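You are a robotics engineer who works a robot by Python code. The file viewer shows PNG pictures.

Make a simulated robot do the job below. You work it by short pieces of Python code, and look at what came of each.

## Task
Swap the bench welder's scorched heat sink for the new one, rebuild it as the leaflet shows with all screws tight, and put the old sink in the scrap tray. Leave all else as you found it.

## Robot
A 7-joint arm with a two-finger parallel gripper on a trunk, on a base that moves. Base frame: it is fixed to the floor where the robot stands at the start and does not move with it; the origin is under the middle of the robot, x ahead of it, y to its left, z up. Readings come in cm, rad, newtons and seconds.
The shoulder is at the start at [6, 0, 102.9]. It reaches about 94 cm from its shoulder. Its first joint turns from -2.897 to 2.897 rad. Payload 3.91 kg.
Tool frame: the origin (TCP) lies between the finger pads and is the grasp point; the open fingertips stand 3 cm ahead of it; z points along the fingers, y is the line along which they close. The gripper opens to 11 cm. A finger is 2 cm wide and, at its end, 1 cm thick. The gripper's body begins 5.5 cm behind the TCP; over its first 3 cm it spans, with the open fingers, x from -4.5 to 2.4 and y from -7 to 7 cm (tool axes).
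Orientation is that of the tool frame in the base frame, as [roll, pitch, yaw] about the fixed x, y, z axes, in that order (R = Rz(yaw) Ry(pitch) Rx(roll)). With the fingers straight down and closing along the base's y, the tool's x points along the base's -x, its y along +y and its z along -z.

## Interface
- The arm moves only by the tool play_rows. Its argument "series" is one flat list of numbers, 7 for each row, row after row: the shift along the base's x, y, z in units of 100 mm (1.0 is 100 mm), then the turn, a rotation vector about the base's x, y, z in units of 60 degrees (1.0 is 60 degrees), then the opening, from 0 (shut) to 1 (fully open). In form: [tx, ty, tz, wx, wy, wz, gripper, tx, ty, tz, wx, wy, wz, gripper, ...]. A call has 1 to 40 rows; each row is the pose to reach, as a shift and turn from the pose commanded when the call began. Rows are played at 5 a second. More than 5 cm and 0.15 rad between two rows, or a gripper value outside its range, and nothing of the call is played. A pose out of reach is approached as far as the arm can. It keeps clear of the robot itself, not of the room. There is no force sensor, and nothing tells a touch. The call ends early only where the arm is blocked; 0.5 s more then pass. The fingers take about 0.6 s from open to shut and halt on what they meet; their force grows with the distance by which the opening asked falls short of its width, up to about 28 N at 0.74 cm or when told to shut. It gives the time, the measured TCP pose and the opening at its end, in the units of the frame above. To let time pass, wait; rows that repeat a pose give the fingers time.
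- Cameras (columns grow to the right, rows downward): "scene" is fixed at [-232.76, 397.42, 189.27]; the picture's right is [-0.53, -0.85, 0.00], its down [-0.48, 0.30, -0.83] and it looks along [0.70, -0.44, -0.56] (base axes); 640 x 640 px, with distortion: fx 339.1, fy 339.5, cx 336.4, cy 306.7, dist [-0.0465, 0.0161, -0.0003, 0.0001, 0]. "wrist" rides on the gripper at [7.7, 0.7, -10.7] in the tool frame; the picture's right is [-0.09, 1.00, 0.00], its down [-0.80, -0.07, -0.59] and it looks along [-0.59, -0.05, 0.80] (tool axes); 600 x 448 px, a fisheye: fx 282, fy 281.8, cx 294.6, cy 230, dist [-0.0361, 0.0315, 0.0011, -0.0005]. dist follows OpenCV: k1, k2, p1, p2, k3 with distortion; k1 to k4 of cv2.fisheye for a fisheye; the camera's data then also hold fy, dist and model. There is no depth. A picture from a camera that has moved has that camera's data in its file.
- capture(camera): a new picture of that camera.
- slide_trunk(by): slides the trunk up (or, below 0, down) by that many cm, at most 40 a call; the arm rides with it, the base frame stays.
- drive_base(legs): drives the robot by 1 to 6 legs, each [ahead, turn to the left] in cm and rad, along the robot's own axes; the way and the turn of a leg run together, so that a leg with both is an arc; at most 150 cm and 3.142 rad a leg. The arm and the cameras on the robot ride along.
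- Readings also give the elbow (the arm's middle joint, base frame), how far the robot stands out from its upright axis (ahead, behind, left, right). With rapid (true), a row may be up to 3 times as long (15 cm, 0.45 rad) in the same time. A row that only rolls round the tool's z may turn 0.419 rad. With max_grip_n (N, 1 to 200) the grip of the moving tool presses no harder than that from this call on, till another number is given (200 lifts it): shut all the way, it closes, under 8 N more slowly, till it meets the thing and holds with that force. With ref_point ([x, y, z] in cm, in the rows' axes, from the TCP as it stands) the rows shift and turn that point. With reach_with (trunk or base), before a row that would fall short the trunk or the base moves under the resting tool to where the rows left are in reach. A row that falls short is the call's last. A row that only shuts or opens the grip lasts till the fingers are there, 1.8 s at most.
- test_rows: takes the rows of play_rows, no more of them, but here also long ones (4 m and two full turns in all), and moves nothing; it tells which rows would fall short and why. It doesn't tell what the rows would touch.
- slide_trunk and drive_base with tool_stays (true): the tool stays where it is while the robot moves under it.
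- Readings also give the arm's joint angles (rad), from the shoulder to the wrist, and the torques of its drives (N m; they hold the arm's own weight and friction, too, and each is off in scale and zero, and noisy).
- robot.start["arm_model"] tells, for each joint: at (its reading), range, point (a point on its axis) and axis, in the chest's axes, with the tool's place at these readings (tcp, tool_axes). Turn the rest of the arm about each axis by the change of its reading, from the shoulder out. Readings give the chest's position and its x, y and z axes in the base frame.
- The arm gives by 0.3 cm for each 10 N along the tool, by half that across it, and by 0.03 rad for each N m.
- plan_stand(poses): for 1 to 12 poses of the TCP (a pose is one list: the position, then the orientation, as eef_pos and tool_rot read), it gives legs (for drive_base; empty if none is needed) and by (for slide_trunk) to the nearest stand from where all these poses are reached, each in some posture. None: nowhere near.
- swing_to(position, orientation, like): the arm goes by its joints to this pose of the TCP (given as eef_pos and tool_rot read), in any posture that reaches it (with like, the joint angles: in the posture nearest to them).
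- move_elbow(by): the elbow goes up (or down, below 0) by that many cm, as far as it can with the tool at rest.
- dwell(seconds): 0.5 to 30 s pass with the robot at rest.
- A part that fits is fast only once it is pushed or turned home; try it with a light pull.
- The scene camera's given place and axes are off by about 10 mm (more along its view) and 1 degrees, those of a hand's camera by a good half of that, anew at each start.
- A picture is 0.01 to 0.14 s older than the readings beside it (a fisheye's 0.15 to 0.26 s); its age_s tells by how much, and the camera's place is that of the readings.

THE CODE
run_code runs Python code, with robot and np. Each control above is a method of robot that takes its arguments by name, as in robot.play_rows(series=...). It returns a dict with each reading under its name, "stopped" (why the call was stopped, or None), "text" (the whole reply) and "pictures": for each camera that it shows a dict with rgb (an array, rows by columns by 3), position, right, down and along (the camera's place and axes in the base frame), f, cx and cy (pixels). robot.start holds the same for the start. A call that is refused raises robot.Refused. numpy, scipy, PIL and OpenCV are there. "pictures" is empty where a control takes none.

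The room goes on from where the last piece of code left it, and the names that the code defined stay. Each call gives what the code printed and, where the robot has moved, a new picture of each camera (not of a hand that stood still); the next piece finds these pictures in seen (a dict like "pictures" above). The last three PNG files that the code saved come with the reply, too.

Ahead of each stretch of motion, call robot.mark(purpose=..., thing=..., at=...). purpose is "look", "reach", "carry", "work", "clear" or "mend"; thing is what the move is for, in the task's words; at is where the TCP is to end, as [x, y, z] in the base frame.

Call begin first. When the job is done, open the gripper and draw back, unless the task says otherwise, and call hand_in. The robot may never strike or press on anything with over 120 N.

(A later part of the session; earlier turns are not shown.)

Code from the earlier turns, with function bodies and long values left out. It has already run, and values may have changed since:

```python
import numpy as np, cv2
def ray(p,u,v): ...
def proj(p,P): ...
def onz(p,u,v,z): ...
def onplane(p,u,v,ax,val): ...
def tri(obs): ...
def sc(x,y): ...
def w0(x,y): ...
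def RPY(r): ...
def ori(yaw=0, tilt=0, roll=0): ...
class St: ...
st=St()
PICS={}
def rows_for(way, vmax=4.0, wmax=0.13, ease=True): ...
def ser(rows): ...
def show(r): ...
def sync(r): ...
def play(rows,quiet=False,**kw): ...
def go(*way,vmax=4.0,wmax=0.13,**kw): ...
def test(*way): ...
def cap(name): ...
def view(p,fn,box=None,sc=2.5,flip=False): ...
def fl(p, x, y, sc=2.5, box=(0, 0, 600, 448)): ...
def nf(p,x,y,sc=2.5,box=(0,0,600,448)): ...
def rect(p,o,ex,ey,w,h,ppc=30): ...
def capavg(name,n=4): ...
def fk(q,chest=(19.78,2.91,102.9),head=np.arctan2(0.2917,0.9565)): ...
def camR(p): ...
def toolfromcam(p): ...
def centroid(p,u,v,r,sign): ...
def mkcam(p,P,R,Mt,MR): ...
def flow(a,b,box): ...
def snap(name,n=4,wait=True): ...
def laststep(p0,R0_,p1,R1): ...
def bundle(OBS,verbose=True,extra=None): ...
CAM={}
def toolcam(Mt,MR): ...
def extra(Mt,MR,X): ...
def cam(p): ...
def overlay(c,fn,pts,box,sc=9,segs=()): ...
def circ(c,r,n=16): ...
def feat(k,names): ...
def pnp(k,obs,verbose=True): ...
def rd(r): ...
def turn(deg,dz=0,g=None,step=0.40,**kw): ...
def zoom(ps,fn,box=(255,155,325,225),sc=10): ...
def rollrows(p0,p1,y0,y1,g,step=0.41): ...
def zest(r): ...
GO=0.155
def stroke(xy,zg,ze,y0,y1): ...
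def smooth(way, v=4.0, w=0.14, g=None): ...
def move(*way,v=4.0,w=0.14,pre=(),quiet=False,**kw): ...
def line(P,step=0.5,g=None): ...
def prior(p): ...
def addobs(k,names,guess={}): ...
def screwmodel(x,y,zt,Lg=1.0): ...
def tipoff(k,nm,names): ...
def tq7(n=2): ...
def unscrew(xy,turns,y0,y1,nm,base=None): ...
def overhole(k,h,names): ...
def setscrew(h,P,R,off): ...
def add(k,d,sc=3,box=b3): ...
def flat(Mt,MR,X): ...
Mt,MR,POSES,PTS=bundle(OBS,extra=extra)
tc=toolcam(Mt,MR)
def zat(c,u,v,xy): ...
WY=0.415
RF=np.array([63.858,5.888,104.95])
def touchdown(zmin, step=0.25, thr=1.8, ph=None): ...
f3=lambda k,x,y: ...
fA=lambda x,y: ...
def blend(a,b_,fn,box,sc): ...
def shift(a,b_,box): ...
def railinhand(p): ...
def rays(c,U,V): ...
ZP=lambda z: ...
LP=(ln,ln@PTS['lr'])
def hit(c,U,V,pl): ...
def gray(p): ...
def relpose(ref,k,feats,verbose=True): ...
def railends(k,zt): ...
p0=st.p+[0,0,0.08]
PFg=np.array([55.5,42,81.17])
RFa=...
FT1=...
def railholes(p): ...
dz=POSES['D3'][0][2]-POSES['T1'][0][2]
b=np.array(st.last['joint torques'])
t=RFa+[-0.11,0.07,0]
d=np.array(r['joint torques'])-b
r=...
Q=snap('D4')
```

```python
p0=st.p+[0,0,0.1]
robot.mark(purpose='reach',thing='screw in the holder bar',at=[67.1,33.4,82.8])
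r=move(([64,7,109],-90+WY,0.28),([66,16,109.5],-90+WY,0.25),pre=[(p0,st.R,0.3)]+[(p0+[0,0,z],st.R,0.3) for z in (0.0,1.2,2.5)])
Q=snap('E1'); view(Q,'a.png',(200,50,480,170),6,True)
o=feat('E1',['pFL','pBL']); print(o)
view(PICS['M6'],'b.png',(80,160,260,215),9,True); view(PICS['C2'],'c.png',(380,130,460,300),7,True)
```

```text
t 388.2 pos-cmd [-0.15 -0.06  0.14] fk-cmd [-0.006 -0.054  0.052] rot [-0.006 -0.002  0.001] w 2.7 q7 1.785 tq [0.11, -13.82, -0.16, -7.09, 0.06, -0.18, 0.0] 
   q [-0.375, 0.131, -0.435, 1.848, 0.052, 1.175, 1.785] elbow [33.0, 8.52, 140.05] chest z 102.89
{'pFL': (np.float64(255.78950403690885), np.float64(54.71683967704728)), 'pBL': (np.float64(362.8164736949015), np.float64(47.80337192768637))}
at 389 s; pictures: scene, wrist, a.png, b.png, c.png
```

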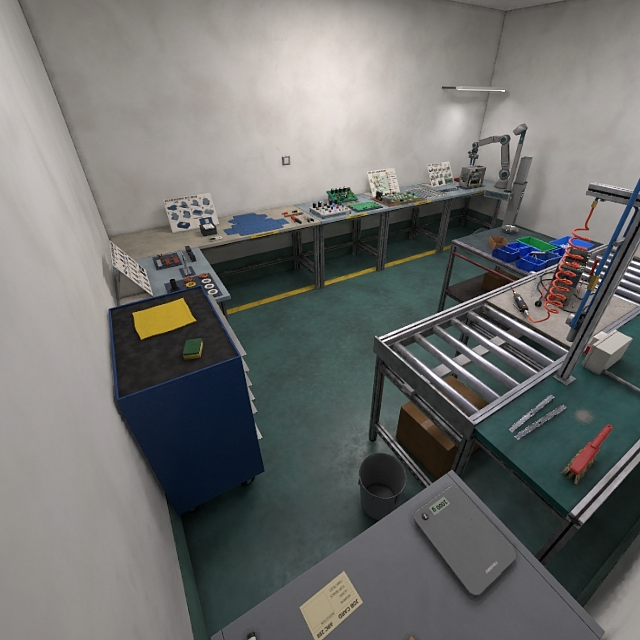

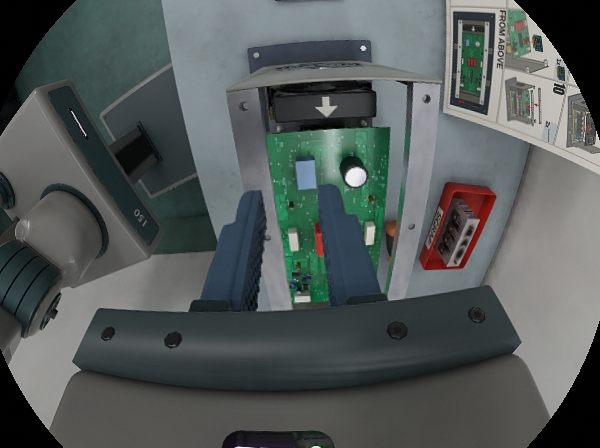

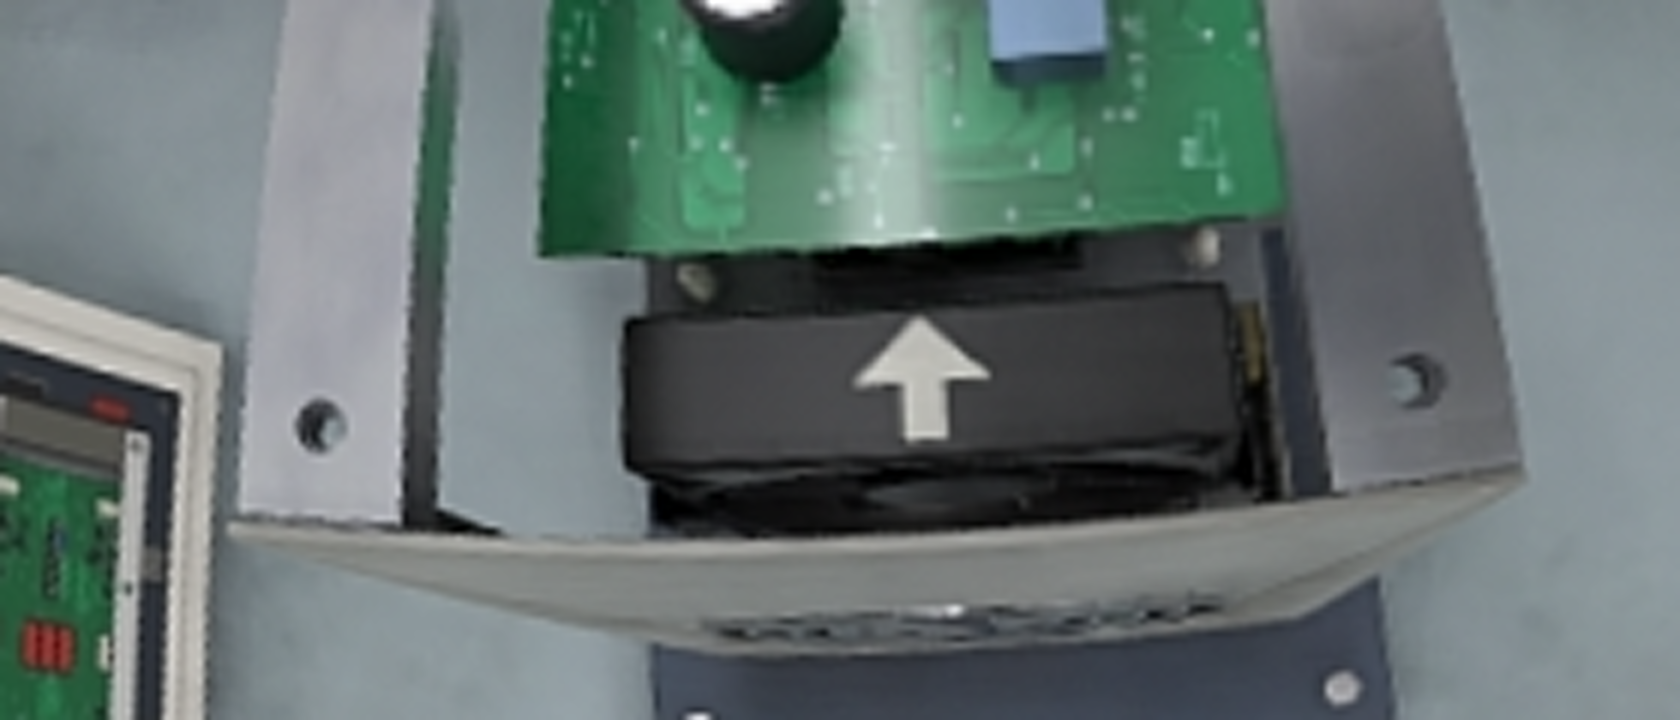

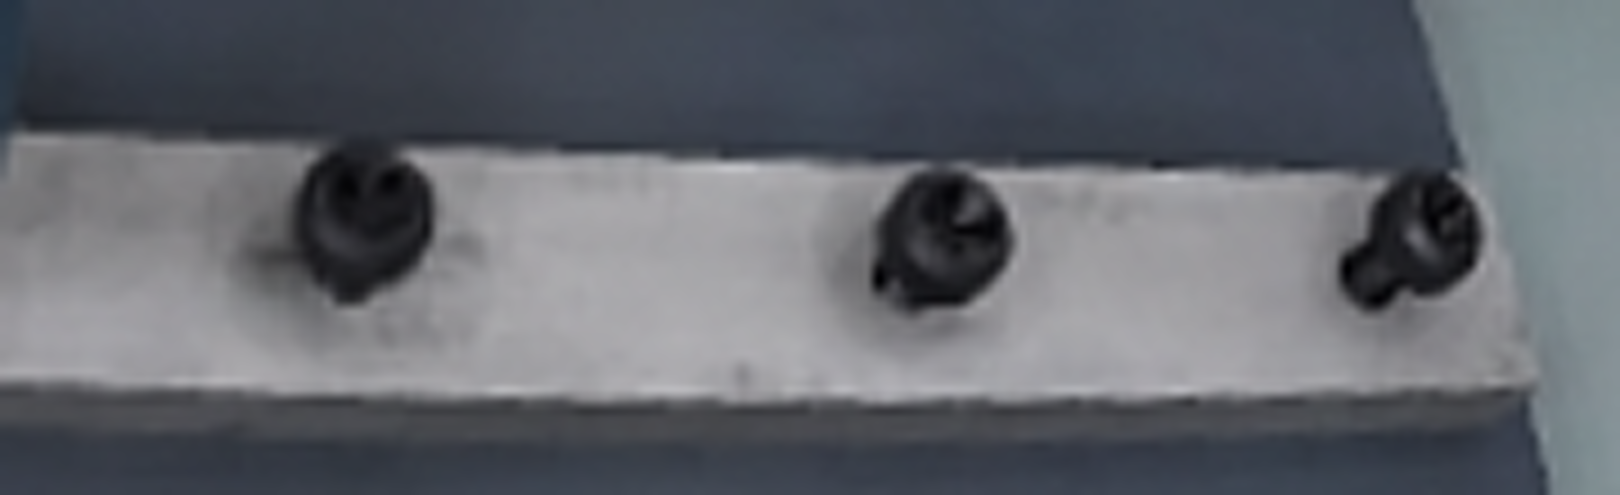

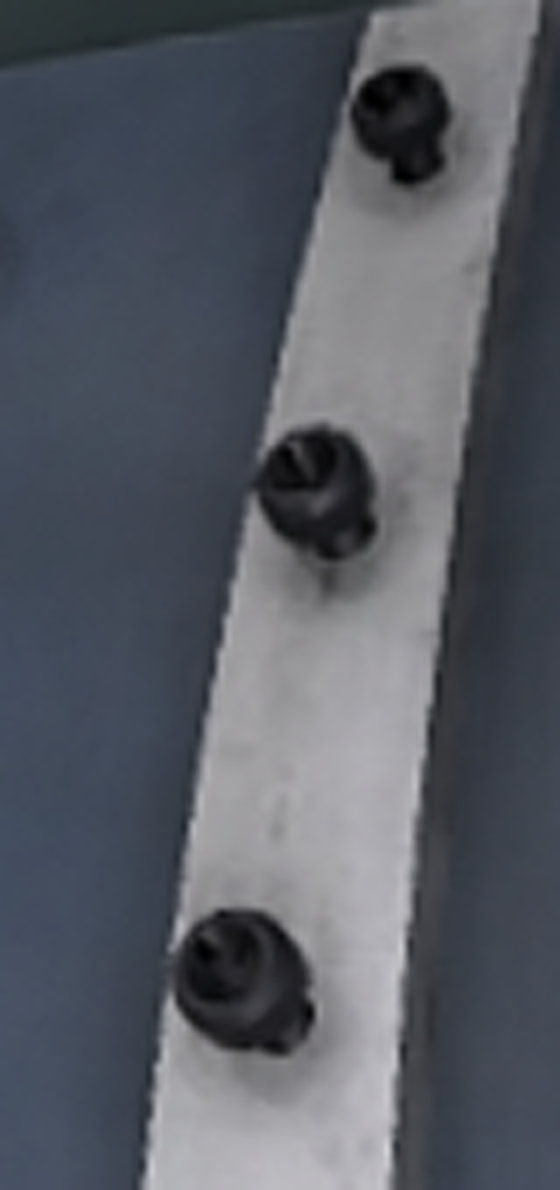

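```python
r=move(([67,31,108],-45,0.2),([67.13,33.35,88],0,GO),([67.13,33.35,84.3],0,GO))
Q=snap('F1'); rd(st.last)
def matpose(k): 
    return pnp(k,feat(k,['pFL','pBL','pM1','pM2']))
P,R=matpose('F1')
def headfit(c,X0,ztop=80.22):
    # fit the outline of a screw head (short cylinder) in the picture: returns its axis place at the given height
    g=gray(c);an=np.linspace(0,2*np.pi,40,endpoint=False);best=None
    for step,rng in ((0.04,0.32),(0.01,0.04)):
        c0=X0[:2] if best is None else best[1]
        for dx in np.arange(-rng,rng+1e-6,step):
            for dy in np.arange(-rng,rng+1e-6,step):
                xy=np.array(c0)+[dx,dy]
                q=np.concatenate([proj(c,circ([*xy,ztop-0.03],0.385,24)),proj(c,circ([*xy,ztop-0.3],0.4,24))]).astype(np.float32)
                h=cv2.convexHull(q)[:,0];m=h.mean(0);n=(h-m)/np.linalg.norm(h-m,axis=1)[:,None]
                sm=lambda e:cv2.remap(g,np.float32([h[:,0]+e*n[:,0]]),np.float32([h[:,1]+e*n[:,1]]),cv2.INTER_LINEAR)[0]
                s_=np.mean(np.sqrt(np.maximum(sm(0.8)-sm(-0.8),0)))
                if best is None or s_>best[0]: best=(s_,xy)
    return best[1],round(float(best[0]),1)
for h in ('m1','m2','m3','m4'):
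    for k in ('F1','M6'):
        xy,s_=headfit(CAM[k],PTS[h]); print(h,k,xy-PTS[h][:2],s_)
xy,_=headfit(CAM['F1'],PTS['m1'])
overlay(CAM['F1'],'a.png',[circ([*xy,80.19],0.39),circ([*xy,79.92],0.4),circ(PTS['m1'],0.23)],(265,160,320,225),16)
```

```text
t 392.0 pos-cmd [-0.12  0.06  0.01] fk-cmd [-0.064  0.009  0.057] rot [0.004 0.001 0.003] w 1.76 q7 0.546 tq [-0.01, -23.78, 0.04, -4.99, 0.05, -0.13, 0.09] 
   q [-0.351, 0.663, -0.058, 1.831, 0.065, 0.649, 0.546] elbow [46.27, 20.53, 130.41] chest z 102.85
t 392.5 pos-cmd [-0.12  0.07  0.04] fk-cmd [-0.034 -0.033  0.058] rot [0.004 0.001 0.003] w 1.76 q7 0.548 tq [-0.16, -23.58, 0.08, -5.23, -0.02, -0.04, 0.06] 
F1 tcp [67.119 33.309 84.362] -cmd [-0.011 -0.041  0.062] [0.003 0.001 0.001] res {'pFL': [0.1, 0.0], 'pBL': [-0.1, 0.0], 'pM1': [-0.1, 0.2], 'pM2': [0.1, -0.2]}
m1 F1 [-0.04 -0.15] 5.5
m1 M6 [-0.03  0.03] 7.1
m2 F1 [-0.12 -0.09] 6.1
m2 M6 [-0.08  0.1 ] 7.1
m3 F1 [-0.07 -0.04] 6.3
m3 M6 [-0.05  0.11] 5.9
m4 F1 [-0.06 -0.14] 7.0
m4 M6 [-0.1  -0.06] 3.8
at 392 s; pictures: scene, wrist, a.png
```

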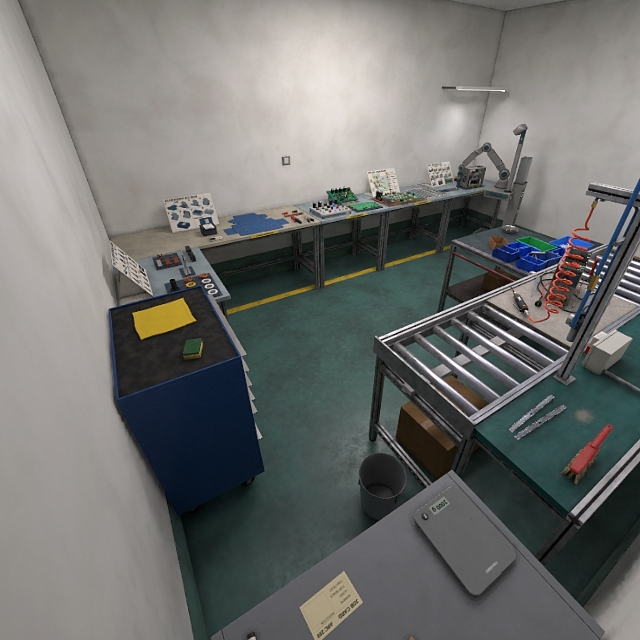

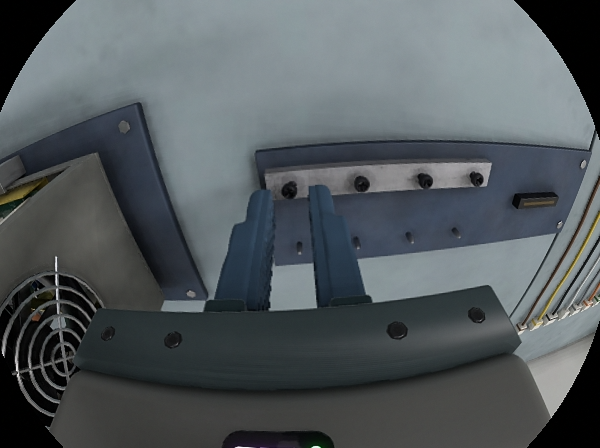

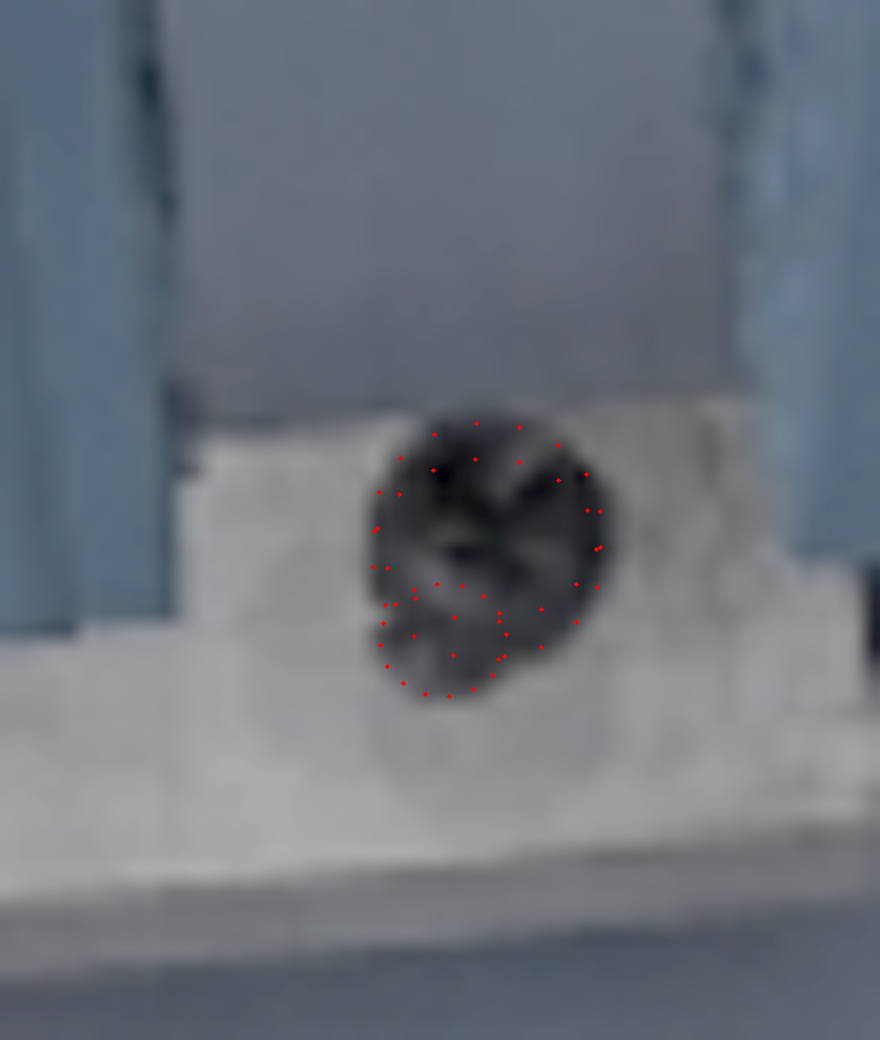

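```python
r=move(([67.14,33.41,82.62],22,GO),v=0.8)
r=play([(st.p.copy(),st.R,0.0)],quiet=True); rd(r)
Q=snap('F2')
HOLE={'BL':np.array([74.735,20.655,102.72]),'FL':np.array([63.78,20.575,102.72]),'FR':np.array([63.97,-8.815,102.72]),'BR':np.array([74.93,-8.73,102.72])}
if r['gripper_width']>0.6:
    robot.mark(purpose='carry',thing='rear-left rail screw',at=[74.73,20.66,106])
    h=HOLE['BL']
    r=move(([68,33,108.5],100),([74.7,21,110],178),([h[0],h[1],107.2],185),pre=line(st.p+[0,0,1.2],0.6))
    Q=snap('F3'); rd(st.last)
    P,R=pnp('F3',feat('F3',['pBL','pBR','pM1','pM2','hB1','hB2']))
    TIP=np.array([0,0.01,3.95])
    def showtip(k,h,fn='a.png'):
        P,R=POSES[k];t=dict(tc);t['rgb']=PICS[k]['rgb']
        print('tip',P+R.apply(TIP),'hole',h)
        overlay(t,fn,[circ([TIP[0],TIP[1],TIP[2]-1.27],0.39),circ(TIP,0.2),R.inv().apply(circ(h,0.25)-P)],(265,160,320,225),16)
    showtip('F3',h); zoom([PICS['F2'],Q],'b.png')
```

```text
t 393.5 pos-cmd [-0.05  0.02  0.06] fk-cmd [0.003 0.03  0.093] rot [ 0.001  0.002 -0.002] w 1.76 q7 0.25 tq [-0.11, -23.52, 0.71, -5.06, -0.03, -0.11, 0.01] 
   q [-0.279, 0.696, 0.037, 1.829, -0.035, 0.616, 0.25] elbow [48.39, 19.61, 129.37] chest z 102.85
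t 394.1 pos-cmd [-0.08  0.07  0.08] fk-cmd [-0.031  0.005  0.093] rot [ 0.002  0.002 -0.   ] w 0.78 q7 0.25 tq [0.52, -22.9, 0.47, -5.18, -0.07, -0.08, 0.04] 
t 400.1 pos-cmd [0.015 0.115 0.14 ] fk-cmd [ 0.046 -0.015  0.021] rot [-0.001  0.003  0.002] w 0.78 q7 -2.71 tq [-0.67, -18.68, 2.51, -6.98, -0.06, -0.01, 0.04] 
   q [0.417, 0.442, 0.6, 1.546, -0.257, 1.239, -2.71] elbow [44.58, 4.46, 135.91] chest z 102.85
t 400.6 pos-cmd [0.035 0.155 0.14 ] fk-cmd [ 0.075 -0.011  0.054] rot [-0.001  0.003 -0.   ] w 0.78 q7 -2.709 tq [-0.12, -19.7, 2.19, -7.02, -0.03, -0.05, 0.09] 
F3 tcp [ 74.851  20.667 107.266] -cmd [0.116 0.012 0.066] [-0.     0.006  0.001] res {'pBL': [-0.1, 0.3], 'pBR': [0.2, 0.2], 'pM1': [-0.0, 0.1], 'pM2': [-0.0, -0.1], 'hB1': [0.1, -0.1], 'hB2': [-0.0, -0.2]}
tip [ 74.829  20.655 103.316] hole [ 74.735  20.655 102.72 ]
at 401 s; pictures: scene, wrist, a.png, b.png
```

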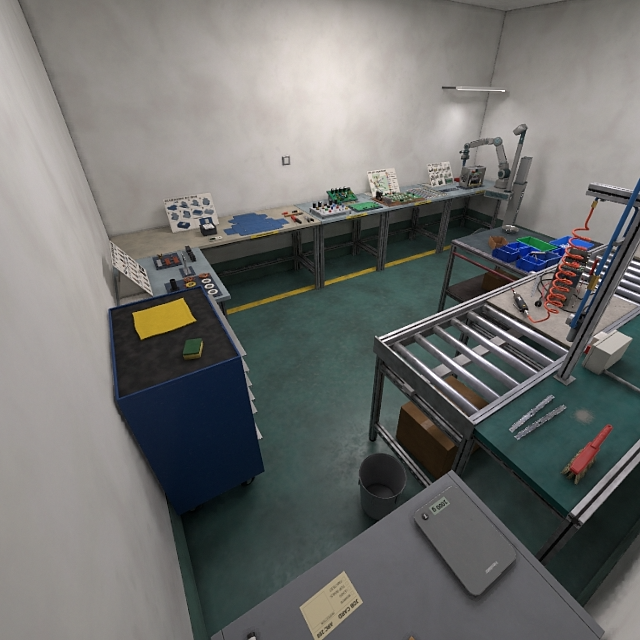

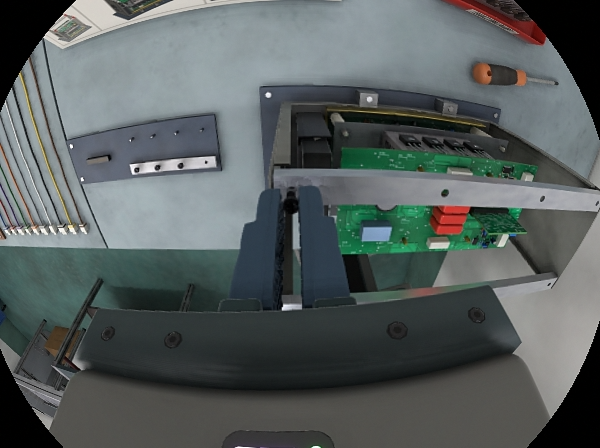

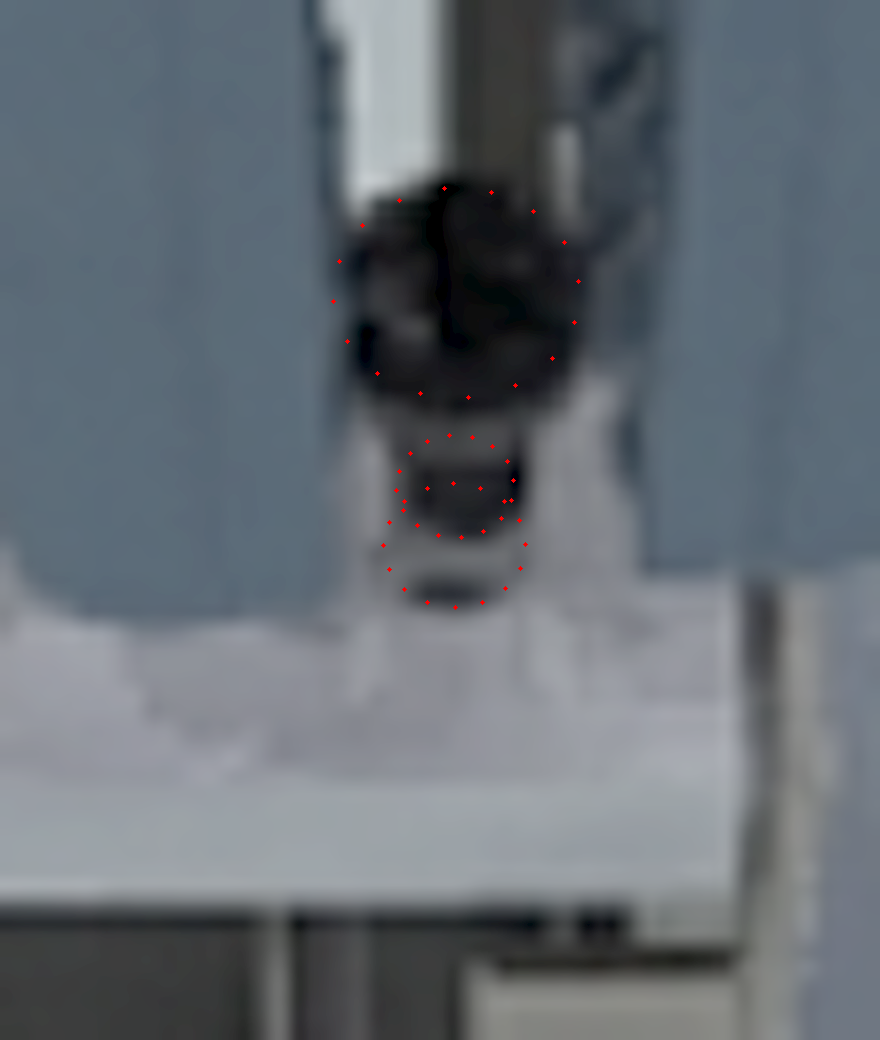

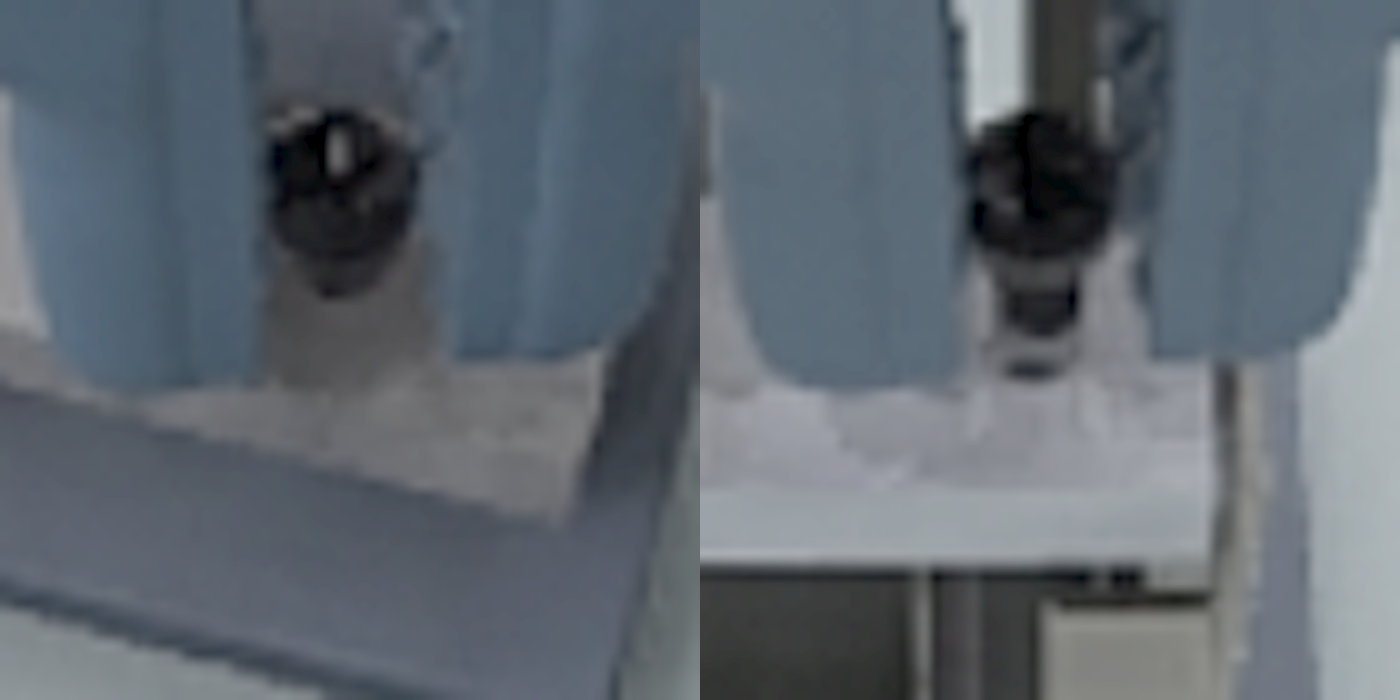

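```python
def insert(h,k,dxy=(0,0)):
    P,R=POSES[k];b=np.array(st.last['joint torques'])
    d=h-(P+R.apply(TIP));tx,ty=st.p[0]+d[0]+dxy[0],st.p[1]+d[1]+dxy[1];z0=st.p[2]+d[2]
    r=play([(np.array([tx,ty,z0+zz]),st.R,0.) for zz in (0.25,0.05,-0.15,-0.35)],quiet=True); rd(r)
    dt=np.array(r['joint torques'])-b; print('z0',z0,'dtq',dt)
    if dt[1]+dt[3]>2.2: return False,z0
    r=play([(np.array([tx,ty,z0+zz]),st.R,0.) for zz in (-0.55,-0.72)],quiet=True); rd(r); print('dtq',np.array(r['joint torques'])-b)
    return True,z0
ok,z0=insert(h,'F3',(0,-0.03))
Q=snap('F4'); rd(st.last); P,R=pnp('F4',feat('F4',['pBL','pBR','pM1','pM2','hB1','hB2'])); showtip('F4',h)
```

```text
t 401.7 pos-cmd [-0.031 -0.015  0.216] fk-cmd [0.031 0.092 0.215] rot [-0.001  0.002 -0.   ] w 0.78 q7 -2.705 tq [-0.74, -19.0, 2.3, -6.3, 0.1, 0.19, 0.07] 
z0 106.60423421202476 dtq [-0.62  0.7   0.11  0.72  0.13  0.24 -0.02]
t 402.4 pos-cmd [-0.061  0.125  0.176] fk-cmd [0.008 0.101 0.2  ] rot [-0.001  0.003 -0.   ] w 0.78 q7 -2.704 tq [0.02, -19.43, 2.03, -5.89, 0.01, 0.12, 0.09] 
dtq [ 0.14  0.27 -0.16  1.13  0.04  0.17  0.  ]
t 402.9 pos-cmd [-0.061  0.125  0.176] fk-cmd [0.008 0.101 0.2  ] rot [-0.001  0.003 -0.   ] w 0.78 q7 -2.704 tq [-0.57, -18.38, 1.89, -6.57, -0.11, 0.23, 0.11] 
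F4 tcp [ 74.751  20.643 106.033] -cmd [0.111 0.018 0.148] [-0.     0.005  0.   ] res {'pBL': [-0.2, 0.3], 'pBR': [0.2, 0.3], 'pM1': [-0.1, -0.0], 'pM2': [0.1, -0.1], 'hB1': [0.2, -0.2], 'hB2': [-0.2, -0.1]}
tip [ 74.734  20.633 102.083] hole [ 74.735  20.655 102.72 ]
at 403 s; pictures: scene, wrist, a.png
```

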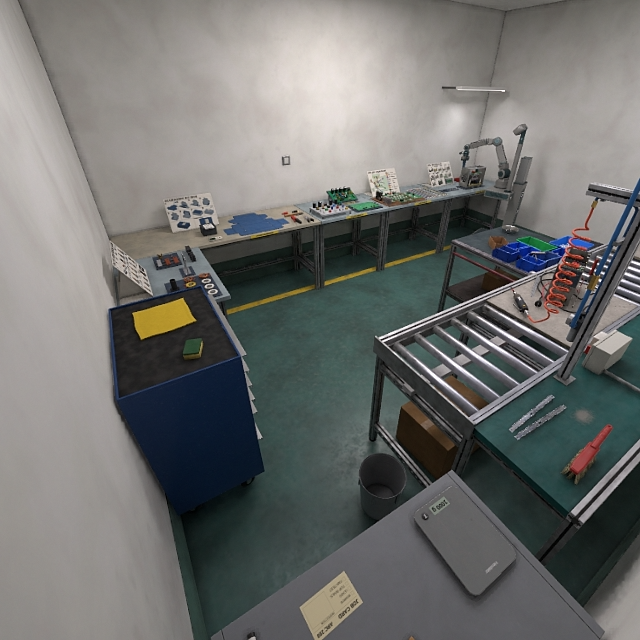

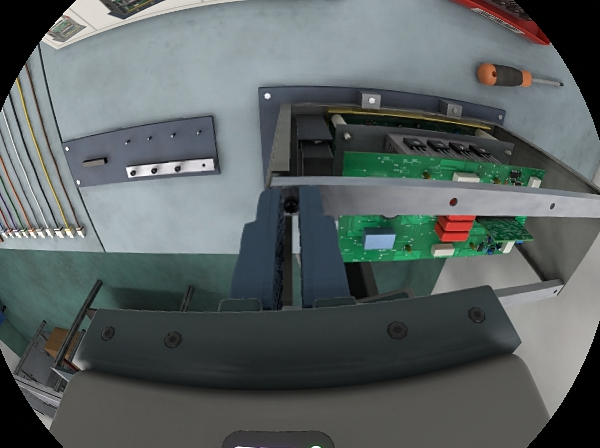

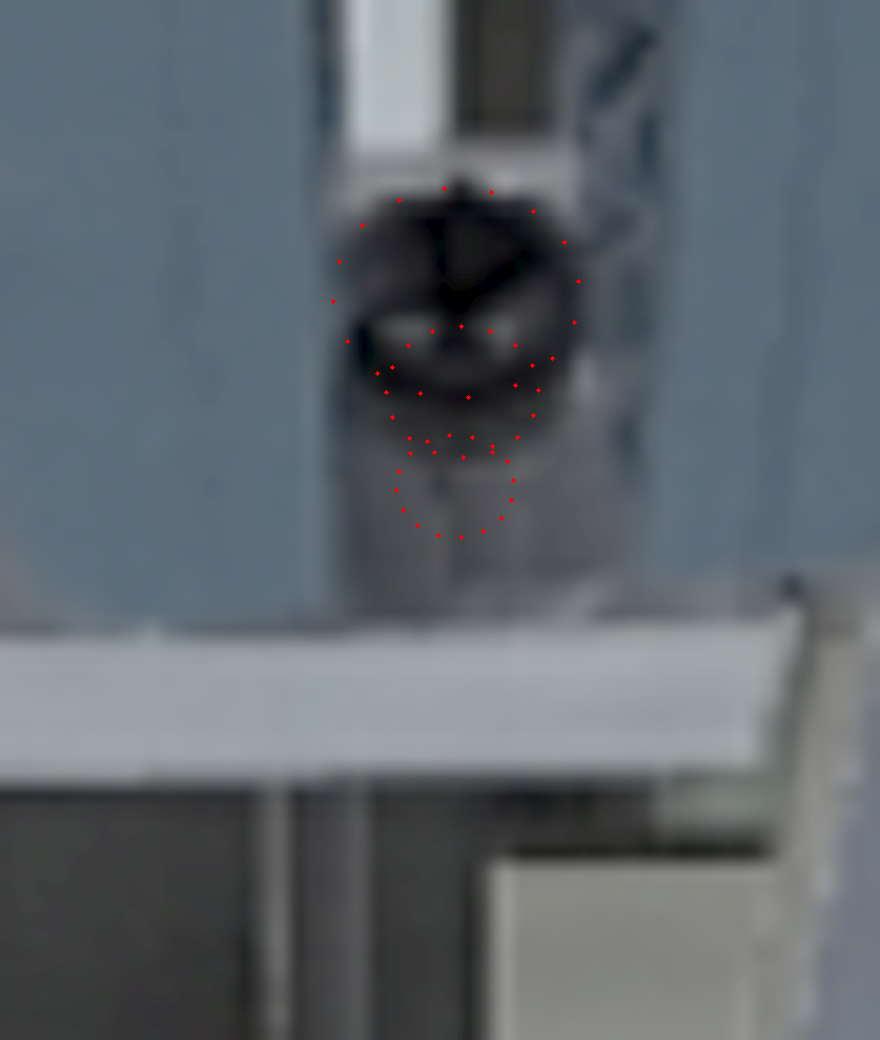

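```python
robot.mark(purpose='work',thing='rear-left rail screw',at=[74.73,20.66,105.8])
xy=(74.72,20.66)
r=play(rollrows(st.p,[*xy,105.76],185,-165,0.0),quiet=True); st.yaw=-165; rd(r); b=np.array(r['joint torques'])
r=play(line([*xy,106.1],0.2),quiet=True); rd(r); print('pull',np.array(r['joint torques'])-b)
Q=snap('F5'); rd(st.last); zoom([PICS['F4'],Q],'a.png'); tin=350/360
```

```text
t 406.3 pos-cmd [-0.19  0.04  0.14] fk-cmd [-0.058  0.023  0.216] rot [ 0.001 -0.002 -0.001] w 0.78 q7 2.995 tq [-0.34, -17.24, -1.46, -6.07, -0.06, 0.06, 0.05] 
t 407.1 pos-cmd [-0.18  0.04 -0.2 ] fk-cmd [-0.055 -0.007 -0.076] rot [-0.001 -0.     0.002] w 0.78 q7 2.993 tq [-0.05, -21.62, -1.86, -8.77, 0.16, -0.07, 0.09] 
pull [ 0.29 -4.38 -0.4  -2.7   0.22 -0.13  0.04]
t 407.6 pos-cmd [-0.18  0.04 -0.2 ] fk-cmd [-0.055 -0.007 -0.076] rot [-0.001  0.001  0.002] w 0.78 q7 2.993 tq [-0.09, -22.41, -2.09, -9.29, 0.09, -0.27, 0.04]
at 408 s; pictures: scene, wrist, a.png
```

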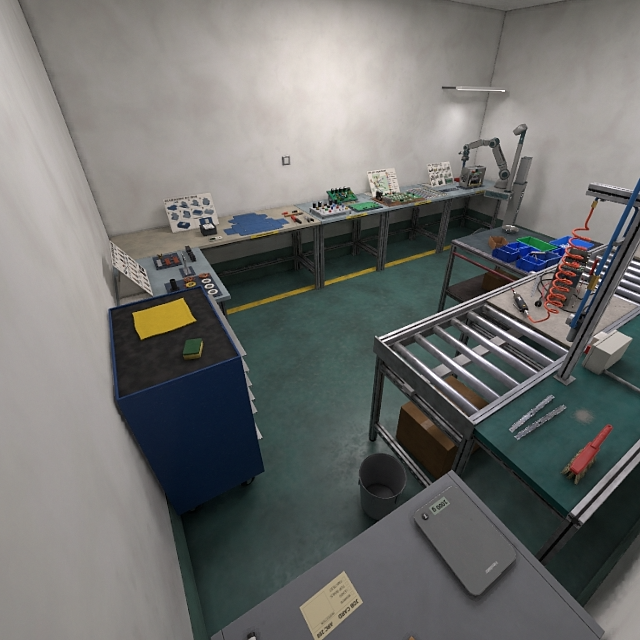

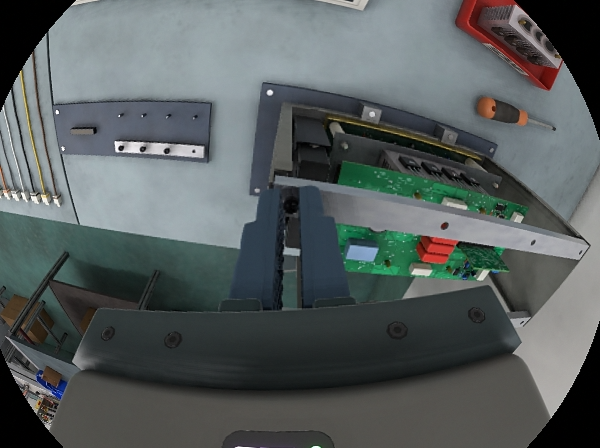

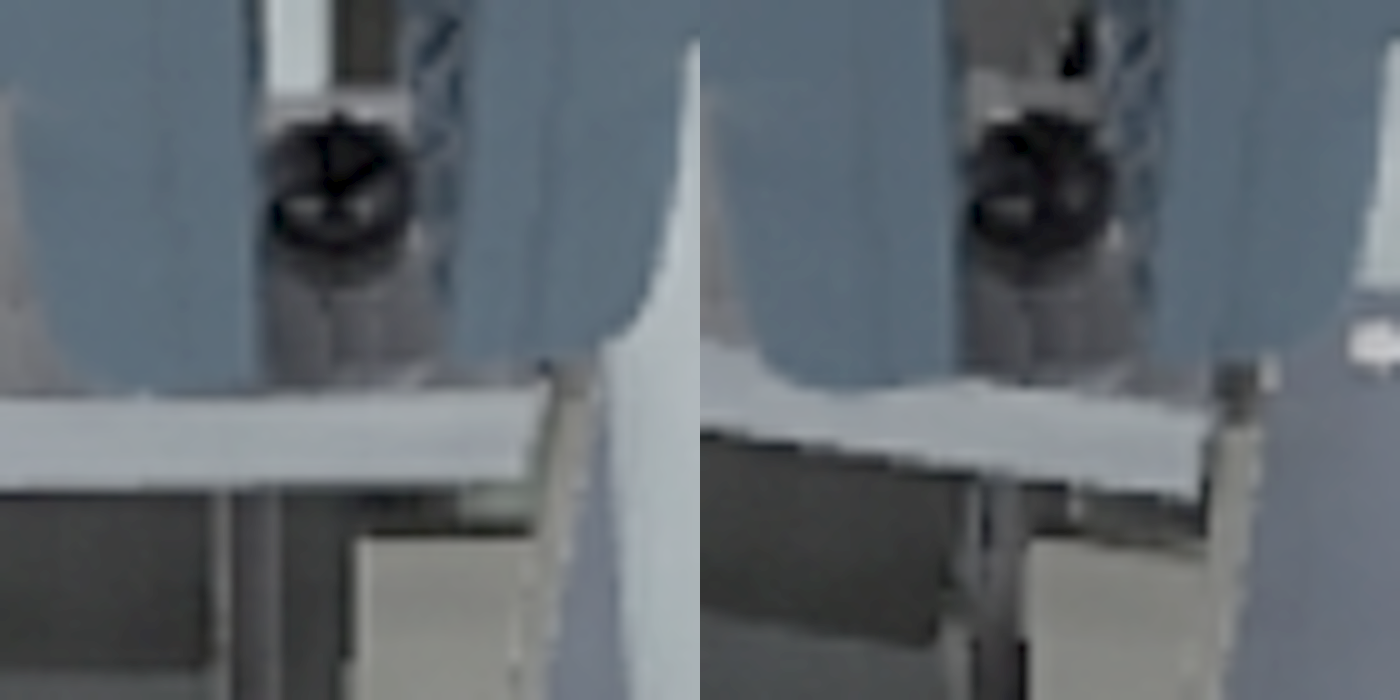

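```python
def zin(t): return 105.76+0.07*max(0,5.2-t)
def runin(xy,tin,y0,y1,n):
    for i in range(n):
        t1=tin+(y0-y1)/360
        r=stroke(xy,zin(tin),zin(t1),y0,y1); tin=t1
    return tin
tin=runin(xy,tin,190,-165,3); print(tin)
def finalstroke(xy,tin,y0,ys,nm):
    ps=[]
    for i,y1 in enumerate(ys):
        t1=tin+((y0 if i==0 else st.yaw)-y1)/360
        if i==0: r=stroke(xy,zin(tin),zin(t1),y0,y1)
        else: r=play(rollrows(st.p,[*xy,zin(t1)],st.yaw,y1,0.0,0.3),quiet=True); st.yaw=y1; rd(r)
        tin=t1; p=snap(nm+str(i)); ps.append(p); t7=(r['joint torques'][6]+st.last['joint torques'][6])/2
        print('turns',round(tin,2),'t7',t7,'w',st.last['gripper_width'])
        if t7>0.12: break
    zoom(ps,'a.png',(270,180,312,222),10); return tin
tin=finalstroke(xy,tin,190,[-100,-165],'F6')
```

```text
t 415.9 pos-cmd [-0.13  -0.01   0.073] fk-cmd [-0.064  0.084  0.103] rot [-0.001  0.001  0.   ] w 0.73 q7 2.99 tq [-0.58, -19.27, -1.57, -6.89, 0.0, -0.27, 0.07] 
t 424.0 pos-cmd [-0.04  -0.08   0.082] fk-cmd [0.029 0.017 0.074] rot [-0.004  0.007 -0.004] w 0.73 q7 2.998 tq [-0.48, -19.43, -1.33, -7.14, 0.01, -0.14, 0.06] 
t 432.1 pos-cmd [-0.06  -0.02   0.121] fk-cmd [-0.012 -0.002  0.047] rot [-0.001 -0.    -0.002] w 0.74 q7 2.99 tq [-0.61, -18.88, -1.68, -7.21, 0.02, -0.03, 0.04] 
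3.930555555555556
t 439.8 pos-cmd [-0.05  -0.07   0.128] fk-cmd [-0.024 -0.078 -0.038] rot [-0.001  0.002 -0.001] w 0.75 q7 1.936 tq [-0.38, -20.44, -0.79, -7.07, 0.09, -0.23, 0.06] 
turns 4.74 t7 0.024999999999999998 w 0.75
t 441.4 pos-cmd [-0.25 -0.05  0.15] fk-cmd [-0.032  0.027  0.186] rot [0.002 0.    0.001] w 0.75 q7 2.995 tq [-0.07, -18.84, -1.4, -7.22, -0.09, -0.15, 0.07] 
turns 4.92 t7 0.045000000000000005 w 0.75
at 442 s; pictures: scene, wrist, a.png
```

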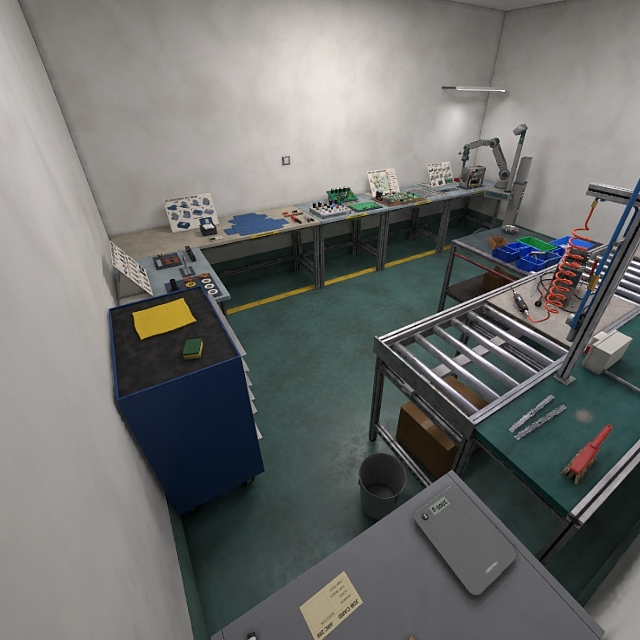

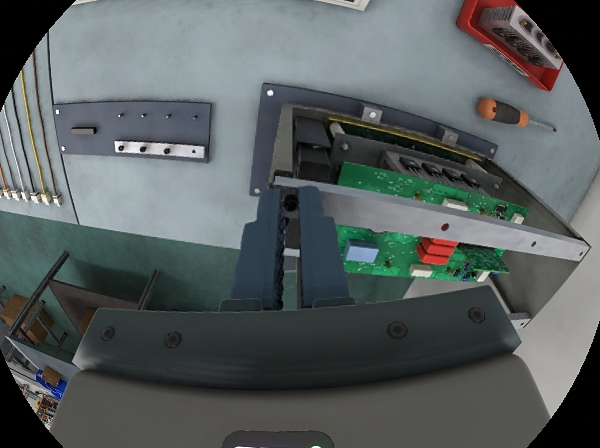

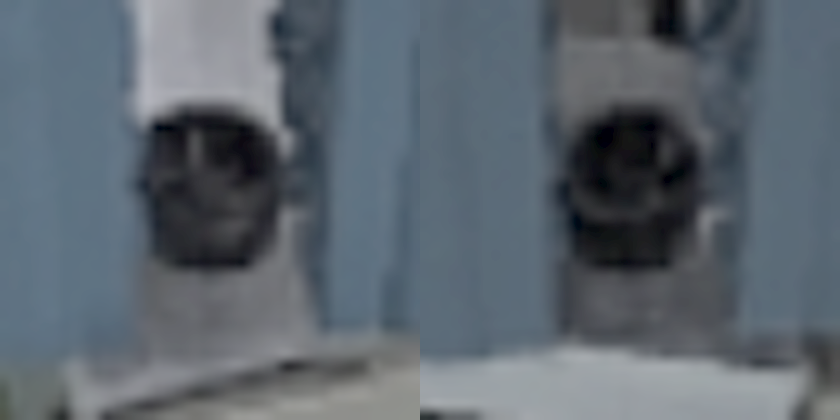

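```python
def zin(t): return 105.74+0.07*max(0,5.5-t)
def finalstroke(xy,tin,y0,ys,nm,lim=0.13):
    ps=[]
    for i,y1 in enumerate(ys):
        t1=tin+((y0 if i==0 else st.yaw)-y1)/360
        if i==0 and y0 is not None: r=stroke(xy,zin(tin),zin(t1),y0,y1)
        else: r=play(rollrows(st.p,[*xy,zin(t1)],st.yaw,y1,0.0,0.3),quiet=True); st.yaw=y1; rd(r)
        tin=t1; p=snap(nm+str(i)); ps.append(p); t7=(r['joint torques'][6]+st.last['joint torques'][6])/2
        print('turns',round(tin,2),'t7',t7,'w',st.last['gripper_width'])
        if t7>lim: break
    zoom(ps,'a.png',(270,180,312,222),min(10,int(1800/42/len(ps)))); return tin
tin=finalstroke(xy,tin,190,[130,70,10,-50,-110,-165],'F7')
```

```text
t 447.4 pos-cmd [-0.21  -0.02   0.161] fk-cmd [-0.003 -0.042  0.105] rot [0.    0.001 0.003] w 0.74 q7 -1.82 tq [-0.48, -19.42, 1.72, -7.56, 0.0, -0.2, 0.08] 
turns 5.08 t7 0.045 w 0.74
t 449.2 pos-cmd [-0.05  -0.37   0.133] fk-cmd [-0.081 -0.157  0.138] rot [-0.001  0.005 -0.   ] w 0.81 q7 -0.845 tq [-2.32, -20.37, 1.97, -7.65, 0.47, -0.5, 0.12] 
turns 5.25 t7 0.06999999999999999 w 0.73
t 450.9 pos-cmd [-0.07  -0.07   0.104] fk-cmd [-0.004 -0.021  0.189] rot [ 0.001 -0.005  0.   ] w 0.74 q7 0.141 tq [-0.38, -20.42, 0.29, -6.79, 0.07, -0.01, 0.09] 
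turns 5.42 t7 0.04 w 0.74
t 452.6 pos-cmd [-0.08 -0.02  0.1 ] fk-cmd [-0.029  0.039  0.189] rot [-0.004 -0.003  0.003] w 0.74 q7 1.127 tq [-1.01, -20.05, -0.38, -6.89, 0.08, -0.08, 0.11] 
turns 5.58 t7 0.065 w 0.74
t 454.3 pos-cmd [-0.05  0.11  0.26] fk-cmd [-0.017  0.141  0.206] rot [-0.001  0.001  0.002] w 0.73 q7 2.103 tq [-0.72, -20.2, -0.82, -6.75, -0.07, -0.13, 0.1] 
turns 5.75 t7 0.055 w 0.73
t 455.9 pos-cmd [-0.06  0.06  0.26] fk-cmd [0.044 0.008 0.177] rot [0.002 0.002 0.   ] w 0.72 q7 2.988 tq [-0.37, -19.02, -1.39, -6.95, 0.0, -0.07, 0.1] 
turns 5.9 t7 0.045000000000000005 w 0.72
at 456 s; pictures: scene, wrist, a.png
```

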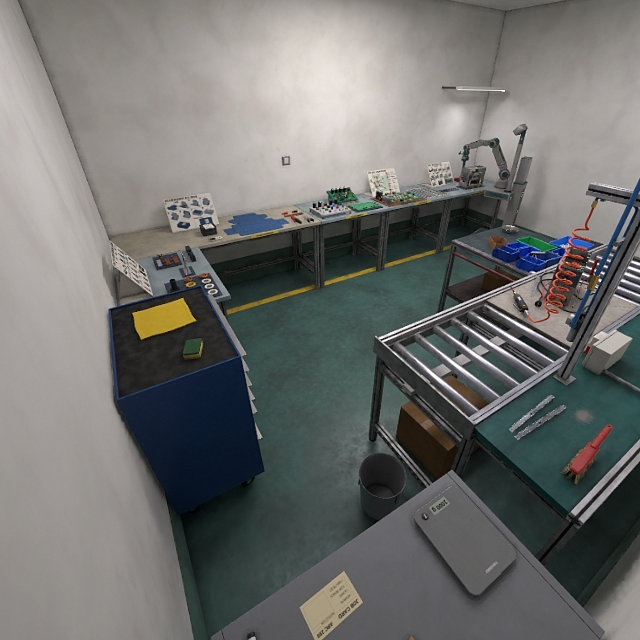

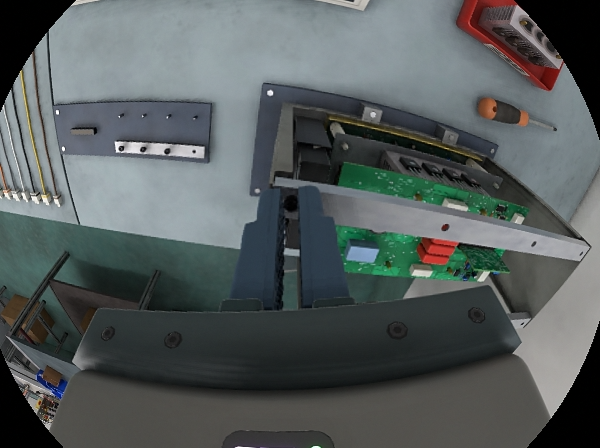

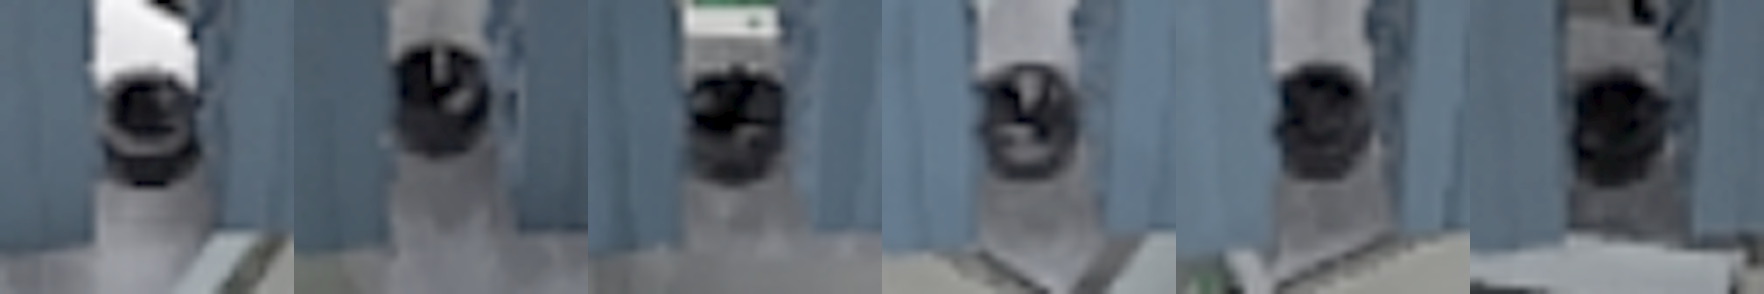

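```python
def leave(): return [(st.p.copy(),st.R,GO)]+line(st.p+[0,0,1.2],0.6,GO)
robot.mark(purpose='clear',thing='rear-left rail screw',at=[74.72,20.66,107])
r=play(leave(),quiet=True)
Q=snap('F8'); zoom([PICS['H'],Q],'b.png',(262,165,322,215),12)
def pick(hn,k,yaw=10):
    m=PTS[hn]
    p=snap(k); P,R=matpose(k)
    xy,s_=headfit(CAM[k],m,80.0); print('lean',xy-m[:2],s_)
    overlay(CAM[k],'a.png',[circ([*xy,79.97],0.39),circ([*xy,79.7],0.4),circ(m,0.23)],(265,160,320,225),16)
    return xy,P-st.p
robot.mark(purpose='reach',thing='screw in the holder bar',at=[67.1,37.4,82.65])
r=move(([74,22,110],-155),([67.5,36.5,107],-90),([67.1,37.4,87],8),([67.1,37.4,84.3],10))
xy2,off=pick('m2','G1')
```

```text
t 463.7 pos-cmd [-0.04  0.08  0.17] fk-cmd [-0.062 -0.004  0.151] rot [-0.    -0.002  0.003] w 1.72 q7 0.583 tq [-0.69, -23.71, 0.52, -5.56, 0.06, -0.14, 0.05] 
   q [-0.29, 0.707, 0.112, 1.74, -0.117, 0.7, 0.583] elbow [47.86, 20.1, 129.52] chest z 102.81
G1 tcp [67.095 37.399 84.433] -cmd [-0.005 -0.001  0.133] [-0.001 -0.003  0.   ] res {'pFL': [-0.1, -0.0], 'pBL': [0.1, 0.1], 'pM1': [-0.1, 0.3], 'pM2': [-0.0, -0.3]}
lean [-0.01 -0.01] 5.9
at 464 s; pictures: scene, wrist, b.png, a.png
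```

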